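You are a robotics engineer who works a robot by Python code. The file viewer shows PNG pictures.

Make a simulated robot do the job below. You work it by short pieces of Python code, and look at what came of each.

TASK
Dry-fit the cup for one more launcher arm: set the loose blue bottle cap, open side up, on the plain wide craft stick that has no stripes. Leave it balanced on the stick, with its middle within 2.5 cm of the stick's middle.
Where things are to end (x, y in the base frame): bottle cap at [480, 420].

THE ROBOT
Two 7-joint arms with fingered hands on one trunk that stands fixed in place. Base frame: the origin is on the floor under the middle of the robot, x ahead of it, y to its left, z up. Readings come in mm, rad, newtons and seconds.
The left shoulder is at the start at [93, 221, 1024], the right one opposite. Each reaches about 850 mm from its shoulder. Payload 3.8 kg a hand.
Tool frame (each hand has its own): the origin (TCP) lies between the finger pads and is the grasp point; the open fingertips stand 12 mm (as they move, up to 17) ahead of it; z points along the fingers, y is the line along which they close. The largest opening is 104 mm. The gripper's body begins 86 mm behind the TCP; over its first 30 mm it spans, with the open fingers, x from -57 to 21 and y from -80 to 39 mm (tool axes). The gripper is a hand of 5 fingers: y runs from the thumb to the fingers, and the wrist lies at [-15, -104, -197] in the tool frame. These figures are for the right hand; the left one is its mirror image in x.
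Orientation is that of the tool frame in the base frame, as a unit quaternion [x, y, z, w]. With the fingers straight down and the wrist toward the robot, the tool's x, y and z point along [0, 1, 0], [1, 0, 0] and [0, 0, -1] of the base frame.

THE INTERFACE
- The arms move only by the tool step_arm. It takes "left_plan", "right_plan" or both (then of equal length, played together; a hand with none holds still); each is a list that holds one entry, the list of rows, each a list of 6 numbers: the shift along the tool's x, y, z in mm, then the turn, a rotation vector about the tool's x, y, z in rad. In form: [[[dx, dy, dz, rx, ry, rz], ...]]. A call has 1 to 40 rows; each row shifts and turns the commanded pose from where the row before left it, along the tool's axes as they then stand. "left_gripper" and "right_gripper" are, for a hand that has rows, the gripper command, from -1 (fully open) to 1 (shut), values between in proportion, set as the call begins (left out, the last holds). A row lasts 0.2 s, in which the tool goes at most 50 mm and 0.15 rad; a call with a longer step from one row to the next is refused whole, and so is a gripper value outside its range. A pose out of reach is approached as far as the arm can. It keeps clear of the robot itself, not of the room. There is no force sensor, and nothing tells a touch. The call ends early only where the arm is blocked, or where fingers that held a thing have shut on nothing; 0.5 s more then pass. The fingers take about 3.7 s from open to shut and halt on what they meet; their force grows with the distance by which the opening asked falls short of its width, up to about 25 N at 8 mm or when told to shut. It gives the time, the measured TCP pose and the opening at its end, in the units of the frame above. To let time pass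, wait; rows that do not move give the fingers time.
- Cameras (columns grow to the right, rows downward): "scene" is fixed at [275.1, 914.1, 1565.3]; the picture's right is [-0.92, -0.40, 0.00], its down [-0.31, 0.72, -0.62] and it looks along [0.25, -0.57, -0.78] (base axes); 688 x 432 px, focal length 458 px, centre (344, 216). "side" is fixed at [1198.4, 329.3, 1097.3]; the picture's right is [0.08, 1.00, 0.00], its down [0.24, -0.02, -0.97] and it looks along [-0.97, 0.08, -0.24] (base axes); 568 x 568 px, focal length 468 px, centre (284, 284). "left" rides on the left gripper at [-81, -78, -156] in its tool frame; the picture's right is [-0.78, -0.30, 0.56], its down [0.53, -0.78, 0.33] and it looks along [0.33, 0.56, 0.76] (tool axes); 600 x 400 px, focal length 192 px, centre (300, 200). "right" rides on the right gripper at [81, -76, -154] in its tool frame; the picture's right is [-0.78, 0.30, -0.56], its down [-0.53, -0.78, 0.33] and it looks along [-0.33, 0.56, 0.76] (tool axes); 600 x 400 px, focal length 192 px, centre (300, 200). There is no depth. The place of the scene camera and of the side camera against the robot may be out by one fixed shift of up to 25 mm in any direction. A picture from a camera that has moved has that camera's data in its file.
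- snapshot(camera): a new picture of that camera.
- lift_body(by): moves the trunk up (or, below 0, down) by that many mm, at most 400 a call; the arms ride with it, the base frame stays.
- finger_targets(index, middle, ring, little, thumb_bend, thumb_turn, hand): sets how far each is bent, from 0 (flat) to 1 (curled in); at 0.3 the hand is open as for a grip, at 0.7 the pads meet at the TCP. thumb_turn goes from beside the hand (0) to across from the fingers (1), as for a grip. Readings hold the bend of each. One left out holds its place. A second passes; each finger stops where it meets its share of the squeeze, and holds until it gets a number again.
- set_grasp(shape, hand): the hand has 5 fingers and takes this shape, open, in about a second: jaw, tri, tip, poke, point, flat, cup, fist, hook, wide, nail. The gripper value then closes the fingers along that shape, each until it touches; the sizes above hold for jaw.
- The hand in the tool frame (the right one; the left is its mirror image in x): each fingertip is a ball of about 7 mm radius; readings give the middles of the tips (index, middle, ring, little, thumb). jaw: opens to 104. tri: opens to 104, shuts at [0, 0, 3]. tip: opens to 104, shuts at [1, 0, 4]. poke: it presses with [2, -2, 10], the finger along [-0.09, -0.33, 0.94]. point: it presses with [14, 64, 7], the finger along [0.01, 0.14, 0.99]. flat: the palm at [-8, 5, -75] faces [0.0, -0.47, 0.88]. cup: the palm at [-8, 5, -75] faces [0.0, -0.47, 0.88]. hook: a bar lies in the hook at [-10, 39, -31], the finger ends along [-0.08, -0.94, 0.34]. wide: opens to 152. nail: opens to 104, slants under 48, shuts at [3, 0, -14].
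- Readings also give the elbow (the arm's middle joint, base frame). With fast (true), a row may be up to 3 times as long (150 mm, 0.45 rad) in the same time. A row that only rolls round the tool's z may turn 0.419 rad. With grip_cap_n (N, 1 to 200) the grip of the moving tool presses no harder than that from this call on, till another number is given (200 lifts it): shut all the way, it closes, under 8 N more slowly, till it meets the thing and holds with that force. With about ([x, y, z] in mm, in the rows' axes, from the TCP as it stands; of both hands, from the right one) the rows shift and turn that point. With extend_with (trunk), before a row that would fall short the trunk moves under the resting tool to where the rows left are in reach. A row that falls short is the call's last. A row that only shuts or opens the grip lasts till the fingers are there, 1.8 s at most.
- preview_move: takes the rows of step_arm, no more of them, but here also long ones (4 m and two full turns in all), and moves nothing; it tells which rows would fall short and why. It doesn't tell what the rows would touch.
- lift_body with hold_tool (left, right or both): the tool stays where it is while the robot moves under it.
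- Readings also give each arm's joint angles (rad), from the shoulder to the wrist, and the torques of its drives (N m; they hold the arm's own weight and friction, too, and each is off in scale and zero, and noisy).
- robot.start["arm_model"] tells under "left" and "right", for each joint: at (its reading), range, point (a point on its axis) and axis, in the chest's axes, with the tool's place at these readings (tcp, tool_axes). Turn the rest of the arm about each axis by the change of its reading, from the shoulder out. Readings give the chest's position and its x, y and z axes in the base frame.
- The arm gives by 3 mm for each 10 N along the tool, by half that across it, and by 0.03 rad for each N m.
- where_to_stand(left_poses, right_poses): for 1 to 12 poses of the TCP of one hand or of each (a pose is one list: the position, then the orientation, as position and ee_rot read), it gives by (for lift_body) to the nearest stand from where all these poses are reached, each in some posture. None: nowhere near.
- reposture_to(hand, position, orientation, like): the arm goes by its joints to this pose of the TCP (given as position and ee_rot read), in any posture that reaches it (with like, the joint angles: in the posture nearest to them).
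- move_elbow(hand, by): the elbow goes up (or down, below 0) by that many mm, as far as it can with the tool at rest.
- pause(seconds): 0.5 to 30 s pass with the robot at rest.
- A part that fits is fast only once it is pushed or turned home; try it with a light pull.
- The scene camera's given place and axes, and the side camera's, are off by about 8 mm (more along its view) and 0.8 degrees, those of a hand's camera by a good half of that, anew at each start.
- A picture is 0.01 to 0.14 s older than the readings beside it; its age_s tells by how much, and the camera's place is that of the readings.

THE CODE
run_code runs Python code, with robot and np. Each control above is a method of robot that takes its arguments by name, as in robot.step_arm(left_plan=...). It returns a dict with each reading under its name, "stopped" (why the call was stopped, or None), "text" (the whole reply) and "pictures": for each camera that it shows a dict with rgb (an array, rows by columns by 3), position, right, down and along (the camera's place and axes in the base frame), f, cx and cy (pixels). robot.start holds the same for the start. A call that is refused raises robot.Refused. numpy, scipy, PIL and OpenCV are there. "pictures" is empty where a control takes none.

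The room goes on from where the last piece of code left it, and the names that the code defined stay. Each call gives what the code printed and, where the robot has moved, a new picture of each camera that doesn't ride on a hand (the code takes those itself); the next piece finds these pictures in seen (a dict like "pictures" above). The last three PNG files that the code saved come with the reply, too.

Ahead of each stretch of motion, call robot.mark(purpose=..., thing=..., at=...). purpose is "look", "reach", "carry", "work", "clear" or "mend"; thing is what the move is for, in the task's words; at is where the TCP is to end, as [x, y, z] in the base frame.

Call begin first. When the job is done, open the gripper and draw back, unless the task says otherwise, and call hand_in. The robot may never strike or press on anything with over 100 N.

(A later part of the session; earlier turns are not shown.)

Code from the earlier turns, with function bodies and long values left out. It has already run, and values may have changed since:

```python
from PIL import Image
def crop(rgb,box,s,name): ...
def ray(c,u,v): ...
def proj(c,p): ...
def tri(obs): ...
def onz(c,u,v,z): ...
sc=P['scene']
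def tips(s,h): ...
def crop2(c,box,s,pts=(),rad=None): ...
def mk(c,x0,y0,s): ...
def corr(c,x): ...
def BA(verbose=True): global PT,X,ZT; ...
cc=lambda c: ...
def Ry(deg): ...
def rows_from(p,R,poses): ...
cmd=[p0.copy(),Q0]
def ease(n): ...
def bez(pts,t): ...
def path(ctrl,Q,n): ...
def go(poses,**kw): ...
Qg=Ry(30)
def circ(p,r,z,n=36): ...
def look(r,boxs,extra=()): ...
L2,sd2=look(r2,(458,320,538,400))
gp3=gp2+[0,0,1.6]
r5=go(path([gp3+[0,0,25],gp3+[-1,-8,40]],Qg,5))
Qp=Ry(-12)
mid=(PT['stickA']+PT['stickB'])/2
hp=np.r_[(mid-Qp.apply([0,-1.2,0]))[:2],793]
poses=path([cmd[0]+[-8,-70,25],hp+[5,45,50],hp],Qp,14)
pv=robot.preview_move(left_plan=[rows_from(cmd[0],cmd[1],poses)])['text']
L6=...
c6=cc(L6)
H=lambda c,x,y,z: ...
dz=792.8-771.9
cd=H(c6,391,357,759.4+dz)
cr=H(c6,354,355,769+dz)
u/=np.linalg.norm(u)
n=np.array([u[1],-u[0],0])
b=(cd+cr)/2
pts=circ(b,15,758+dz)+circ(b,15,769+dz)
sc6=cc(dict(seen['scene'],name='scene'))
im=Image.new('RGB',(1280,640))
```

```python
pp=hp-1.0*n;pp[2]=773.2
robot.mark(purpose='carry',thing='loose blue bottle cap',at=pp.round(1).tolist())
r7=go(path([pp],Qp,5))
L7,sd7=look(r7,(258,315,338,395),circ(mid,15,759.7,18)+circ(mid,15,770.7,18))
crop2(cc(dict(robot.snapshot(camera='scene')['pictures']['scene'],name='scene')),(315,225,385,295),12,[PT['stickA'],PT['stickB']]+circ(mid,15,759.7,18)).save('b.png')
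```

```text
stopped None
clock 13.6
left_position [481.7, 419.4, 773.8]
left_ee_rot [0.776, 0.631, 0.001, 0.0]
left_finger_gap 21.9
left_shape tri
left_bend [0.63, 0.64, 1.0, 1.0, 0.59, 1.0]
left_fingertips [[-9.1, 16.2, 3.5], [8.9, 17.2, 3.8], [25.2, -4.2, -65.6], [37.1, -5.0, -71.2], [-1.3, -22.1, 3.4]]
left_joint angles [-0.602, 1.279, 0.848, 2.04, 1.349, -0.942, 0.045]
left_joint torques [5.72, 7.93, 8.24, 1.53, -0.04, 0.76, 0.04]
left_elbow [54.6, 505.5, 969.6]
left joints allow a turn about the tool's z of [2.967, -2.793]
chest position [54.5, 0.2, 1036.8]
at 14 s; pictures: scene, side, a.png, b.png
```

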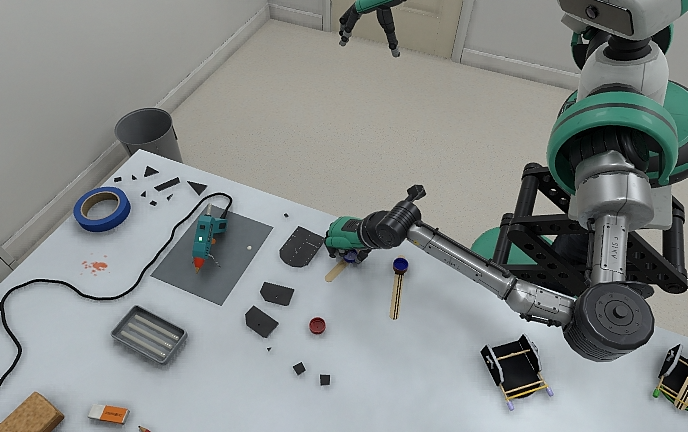

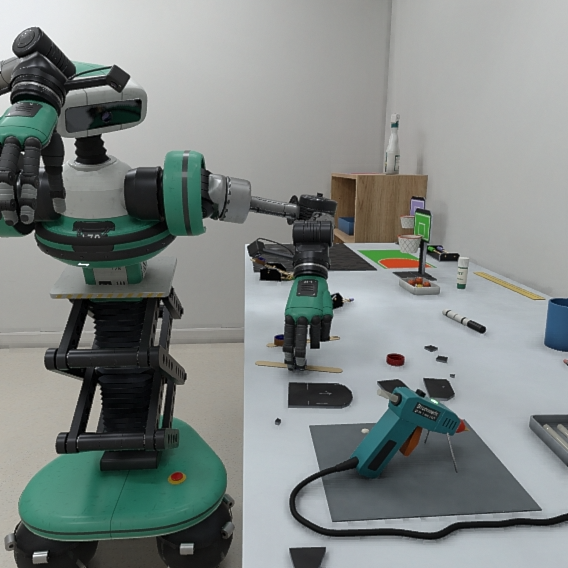

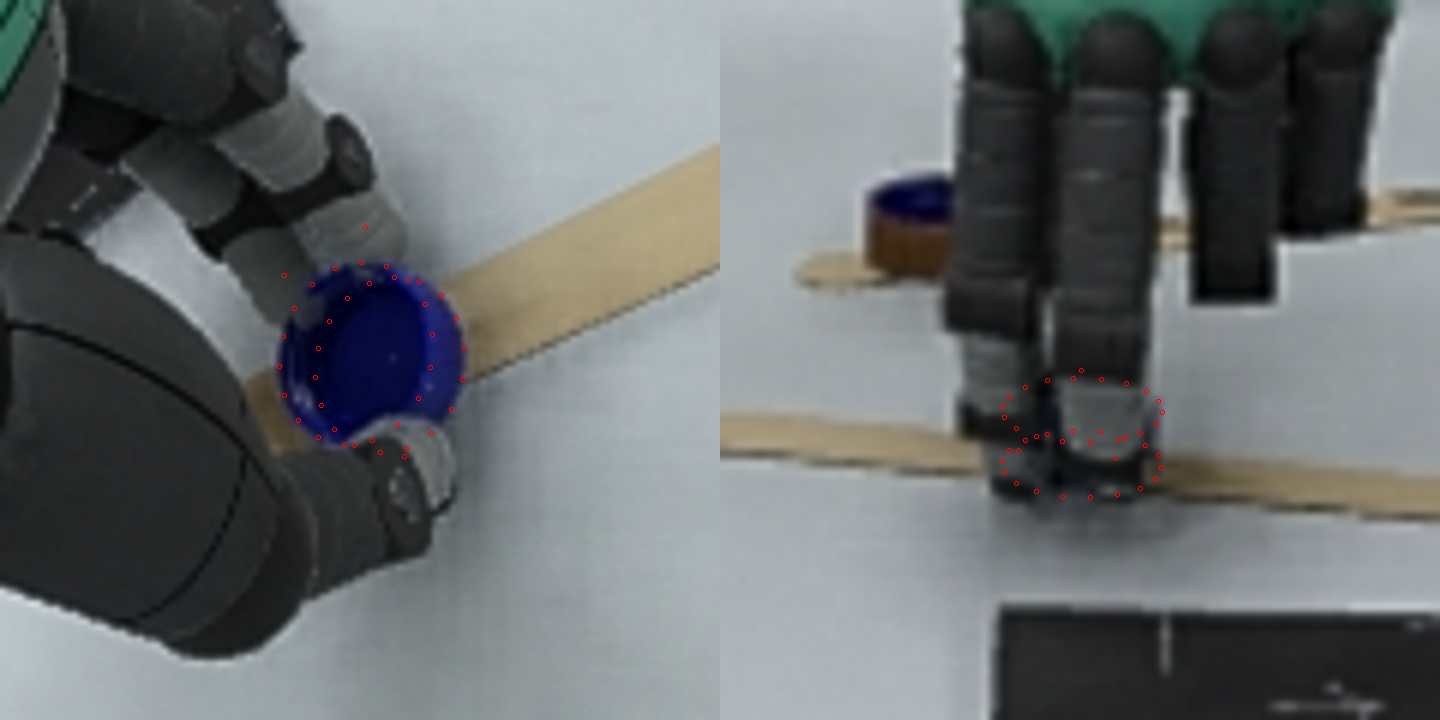

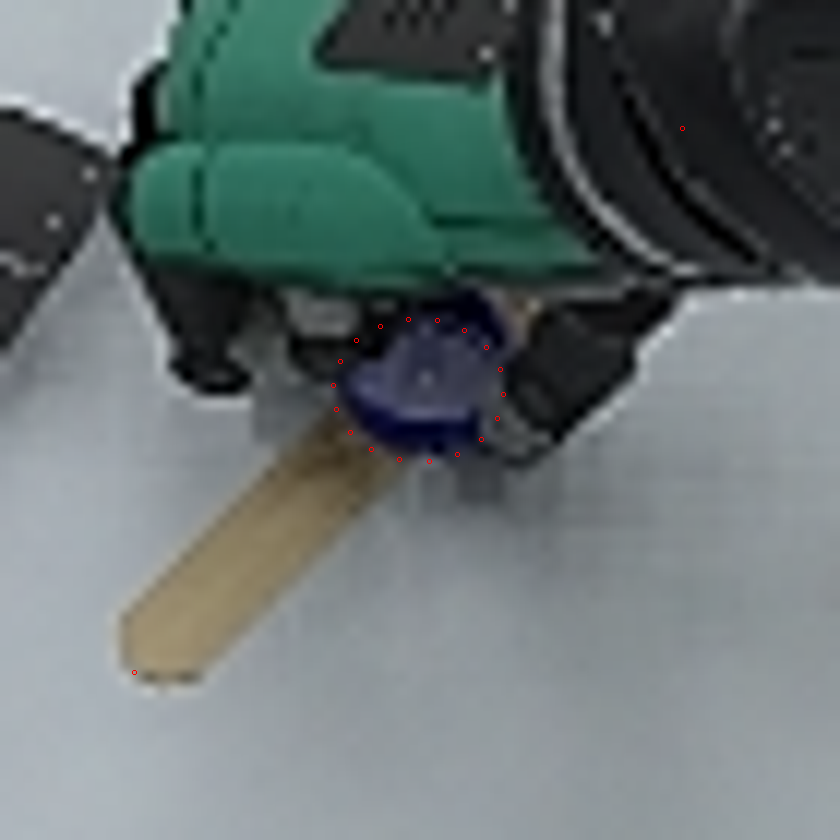

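```python
end=pp+[-35,5,130]
robot.mark(purpose='clear',thing='loose blue bottle cap',at=end.round(1).tolist())
r8=robot.step_arm(left_plan=[[[0,0,0,0,0,0]]],left_gripper=-0.05)
print(r8['stopped'],r8['left_finger_gap'],r8['left_fingertips'])
L8,sd8=look(r8,(258,315,338,395),circ(mid,15,770.7,18))
if r8['left_finger_gap']>44:
    r9=go(path([pp+[0,0,80],end],Qp,8))
    L9=dict(robot.snapshot(camera='left')['pictures']['left'],name='left')
    s9=dict(robot.snapshot(camera='side')['pictures']['side'],name='side')
    c9=dict(robot.snapshot(camera='scene')['pictures']['scene'],name='scene')
    pts=[PT['stickA'],PT['stickB']]+circ(mid,15,770.7,12)
    im=Image.new('RGB',(1400,1100));uu=proj(cc(L9),mid).astype(int)
    im.paste(crop2(cc(L9),(uu[0]-70,uu[1]-70,uu[0]+70,uu[1]+70),5,pts),(0,0));im.paste(crop2(cc(c9),(315,225,385,295),10,pts),(700,0));im.paste(crop2(cc(s9),(248,348,348,378),14,pts),(0,700));im.save('b.png')
```

```text
None 54.8 [[-9.1, 33.4, 4.1], [8.6, 34.0, 3.6], [25.0, -6.9, -55.1], [35.3, -8.7, -61.6], [-0.4, -35.4, 3.1]]
stopped None
clock 17.3
left_position [445.0, 425.3, 904.9]
left_ee_rot [0.776, 0.631, 0.002, 0.0]
left_finger_gap 55.5
left_shape tri
left_bend [0.49, 0.49, 0.95, 0.96, 0.48, 1.0]
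left_fingertips [[-9.1, 33.4, 4.1], [8.6, 34.0, 3.6], [25.0, -6.9, -55.1], [36.2, -7.7, -60.6], [-0.4, -35.4, 3.1]]
left_joint angles [-0.483, 1.227, 1.176, 2.117, 1.517, -1.36, 0.037]
left_joint torques [5.7, 9.32, 7.76, 0.53, 0.05, 0.69, 0.01]
left_elbow [52.8, 508.2, 965.6]
left joints allow a turn about the tool's z of [2.967, -1.571]
chest position [54.7, 0.1, 1036.4]
at 17 s; pictures: scene, side, a.png, b.png
```

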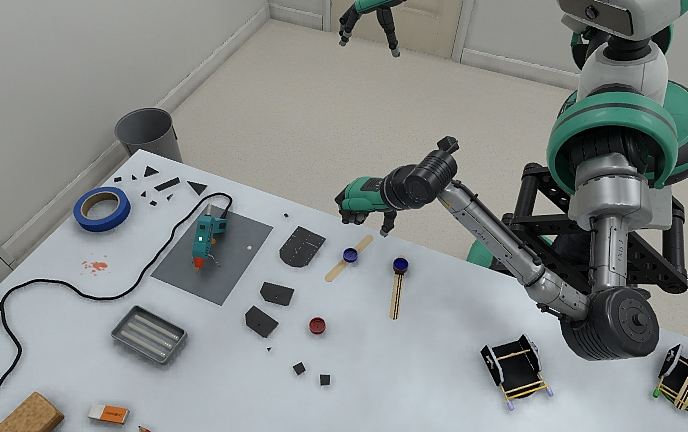

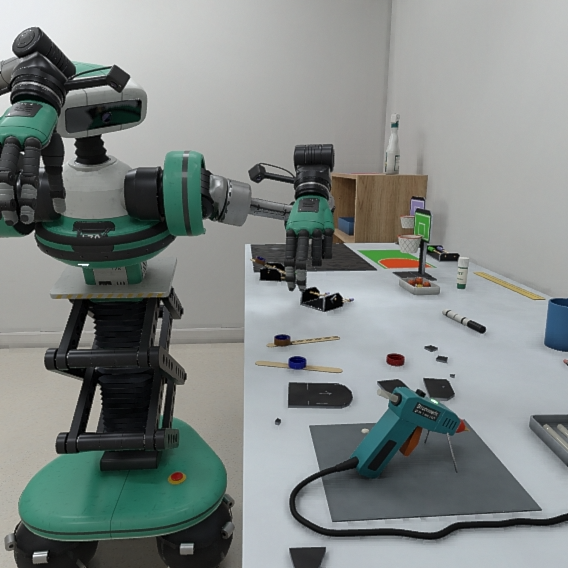

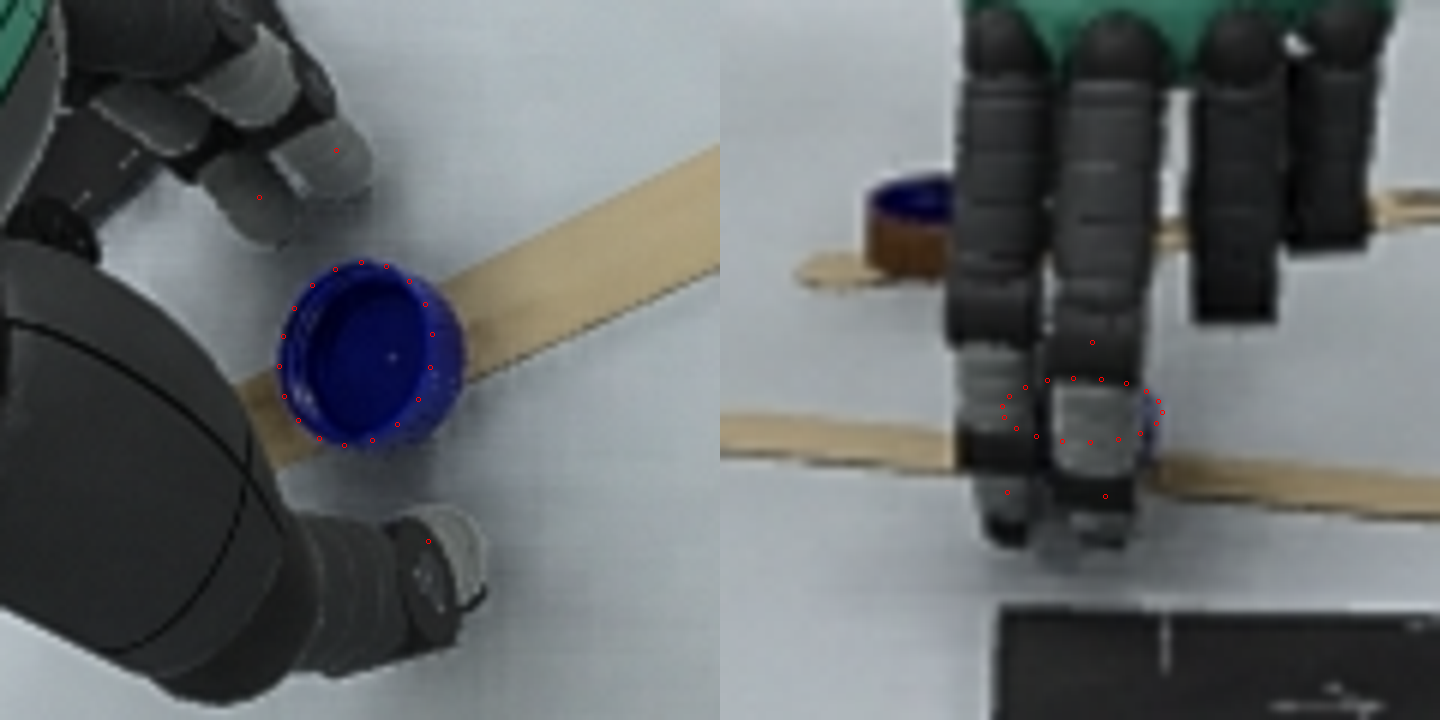

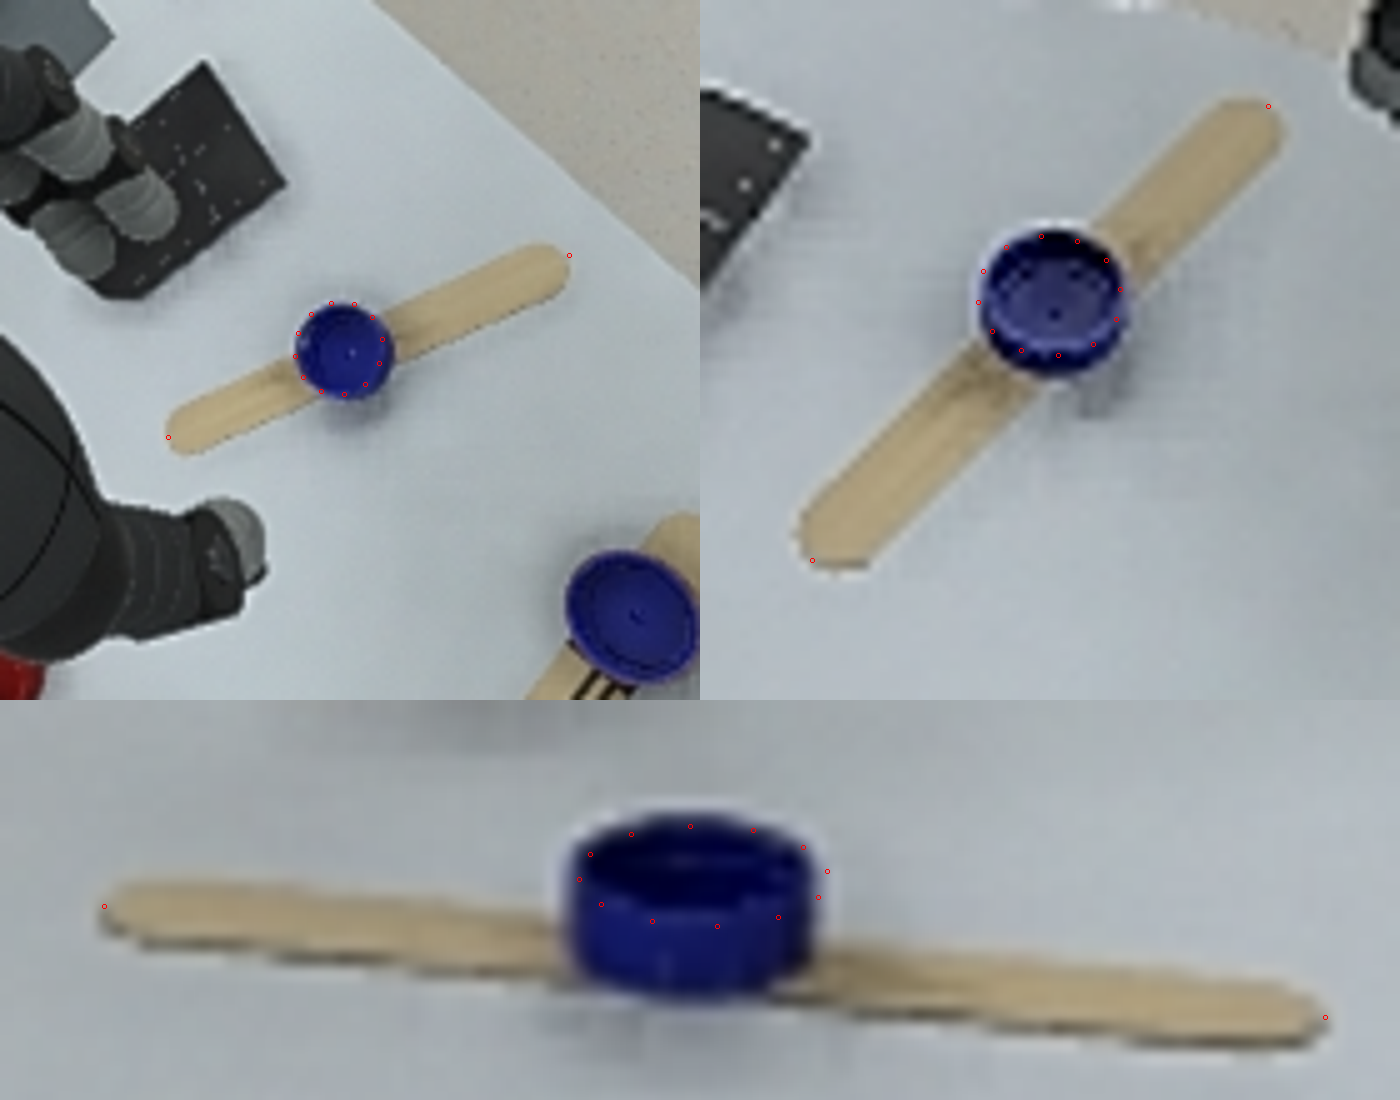

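```python
q,e=tri([(cc(L9),uu[0]-70+341/5,uu[1]-70+350/5),(cc(c9),315+354/10,225+290/10),(cc(s9),248+692/14,348+162/14)])
print(q,e,'from stick middle: along',(q-mid)@u,'across',(q-mid)@n)
d=np.abs(c9['rgb'].astype(int)-sc['rgb'].astype(int)).max(2)
Image.fromarray(np.clip(d*3,0,255).astype(np.uint8)).resize((1376,864)).save('a.png')
```

```text
[478.17  419.777 771.959] [array([-0.1, -0.4]), array([0.3, 0.1]), array([0.2, 0. ])] from stick middle: along -1.2257944682721411 across -0.881647777430356
at 17 s; pictures: a.png
```

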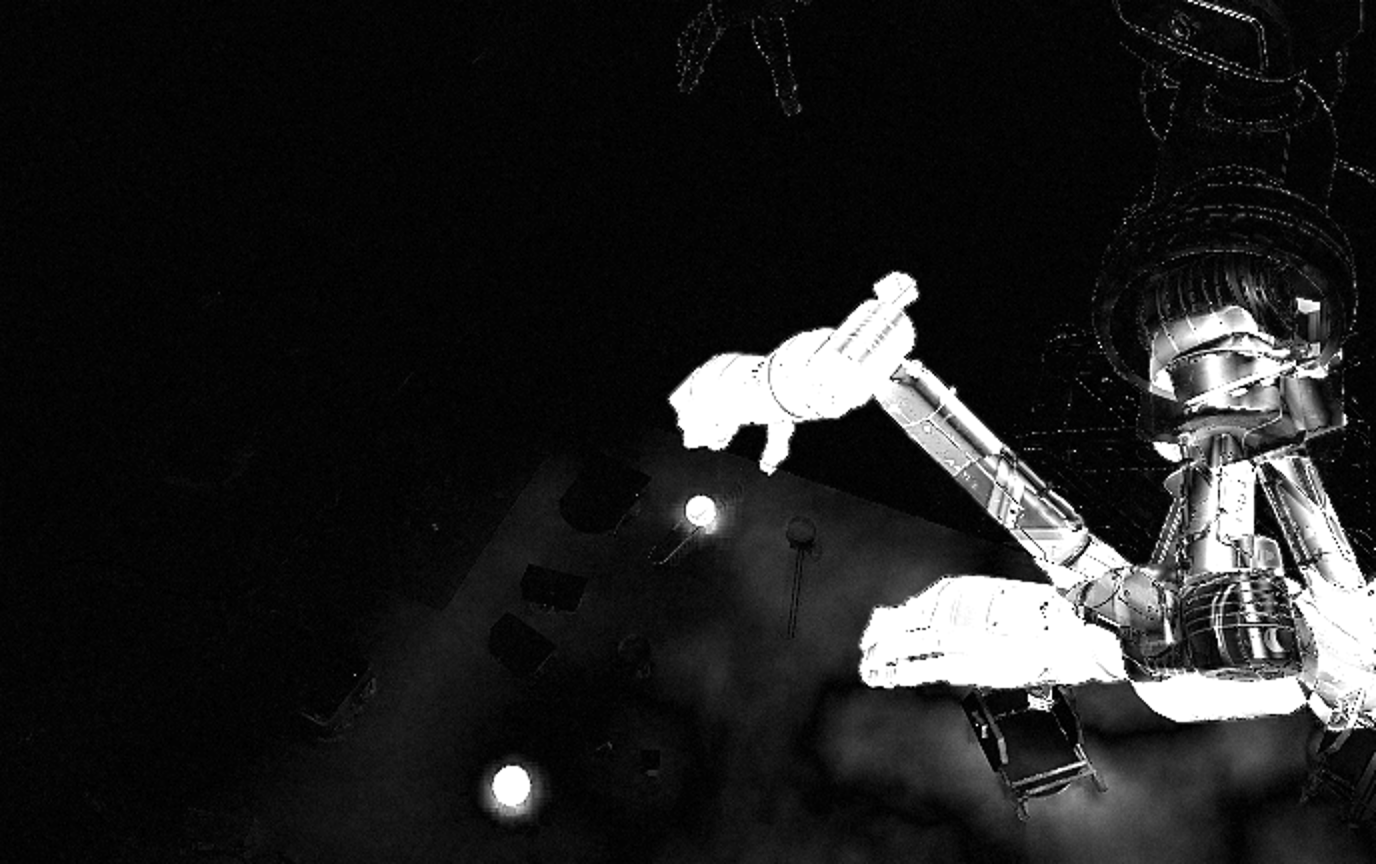

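Request:
hand_in()

```text
Handed in.
```

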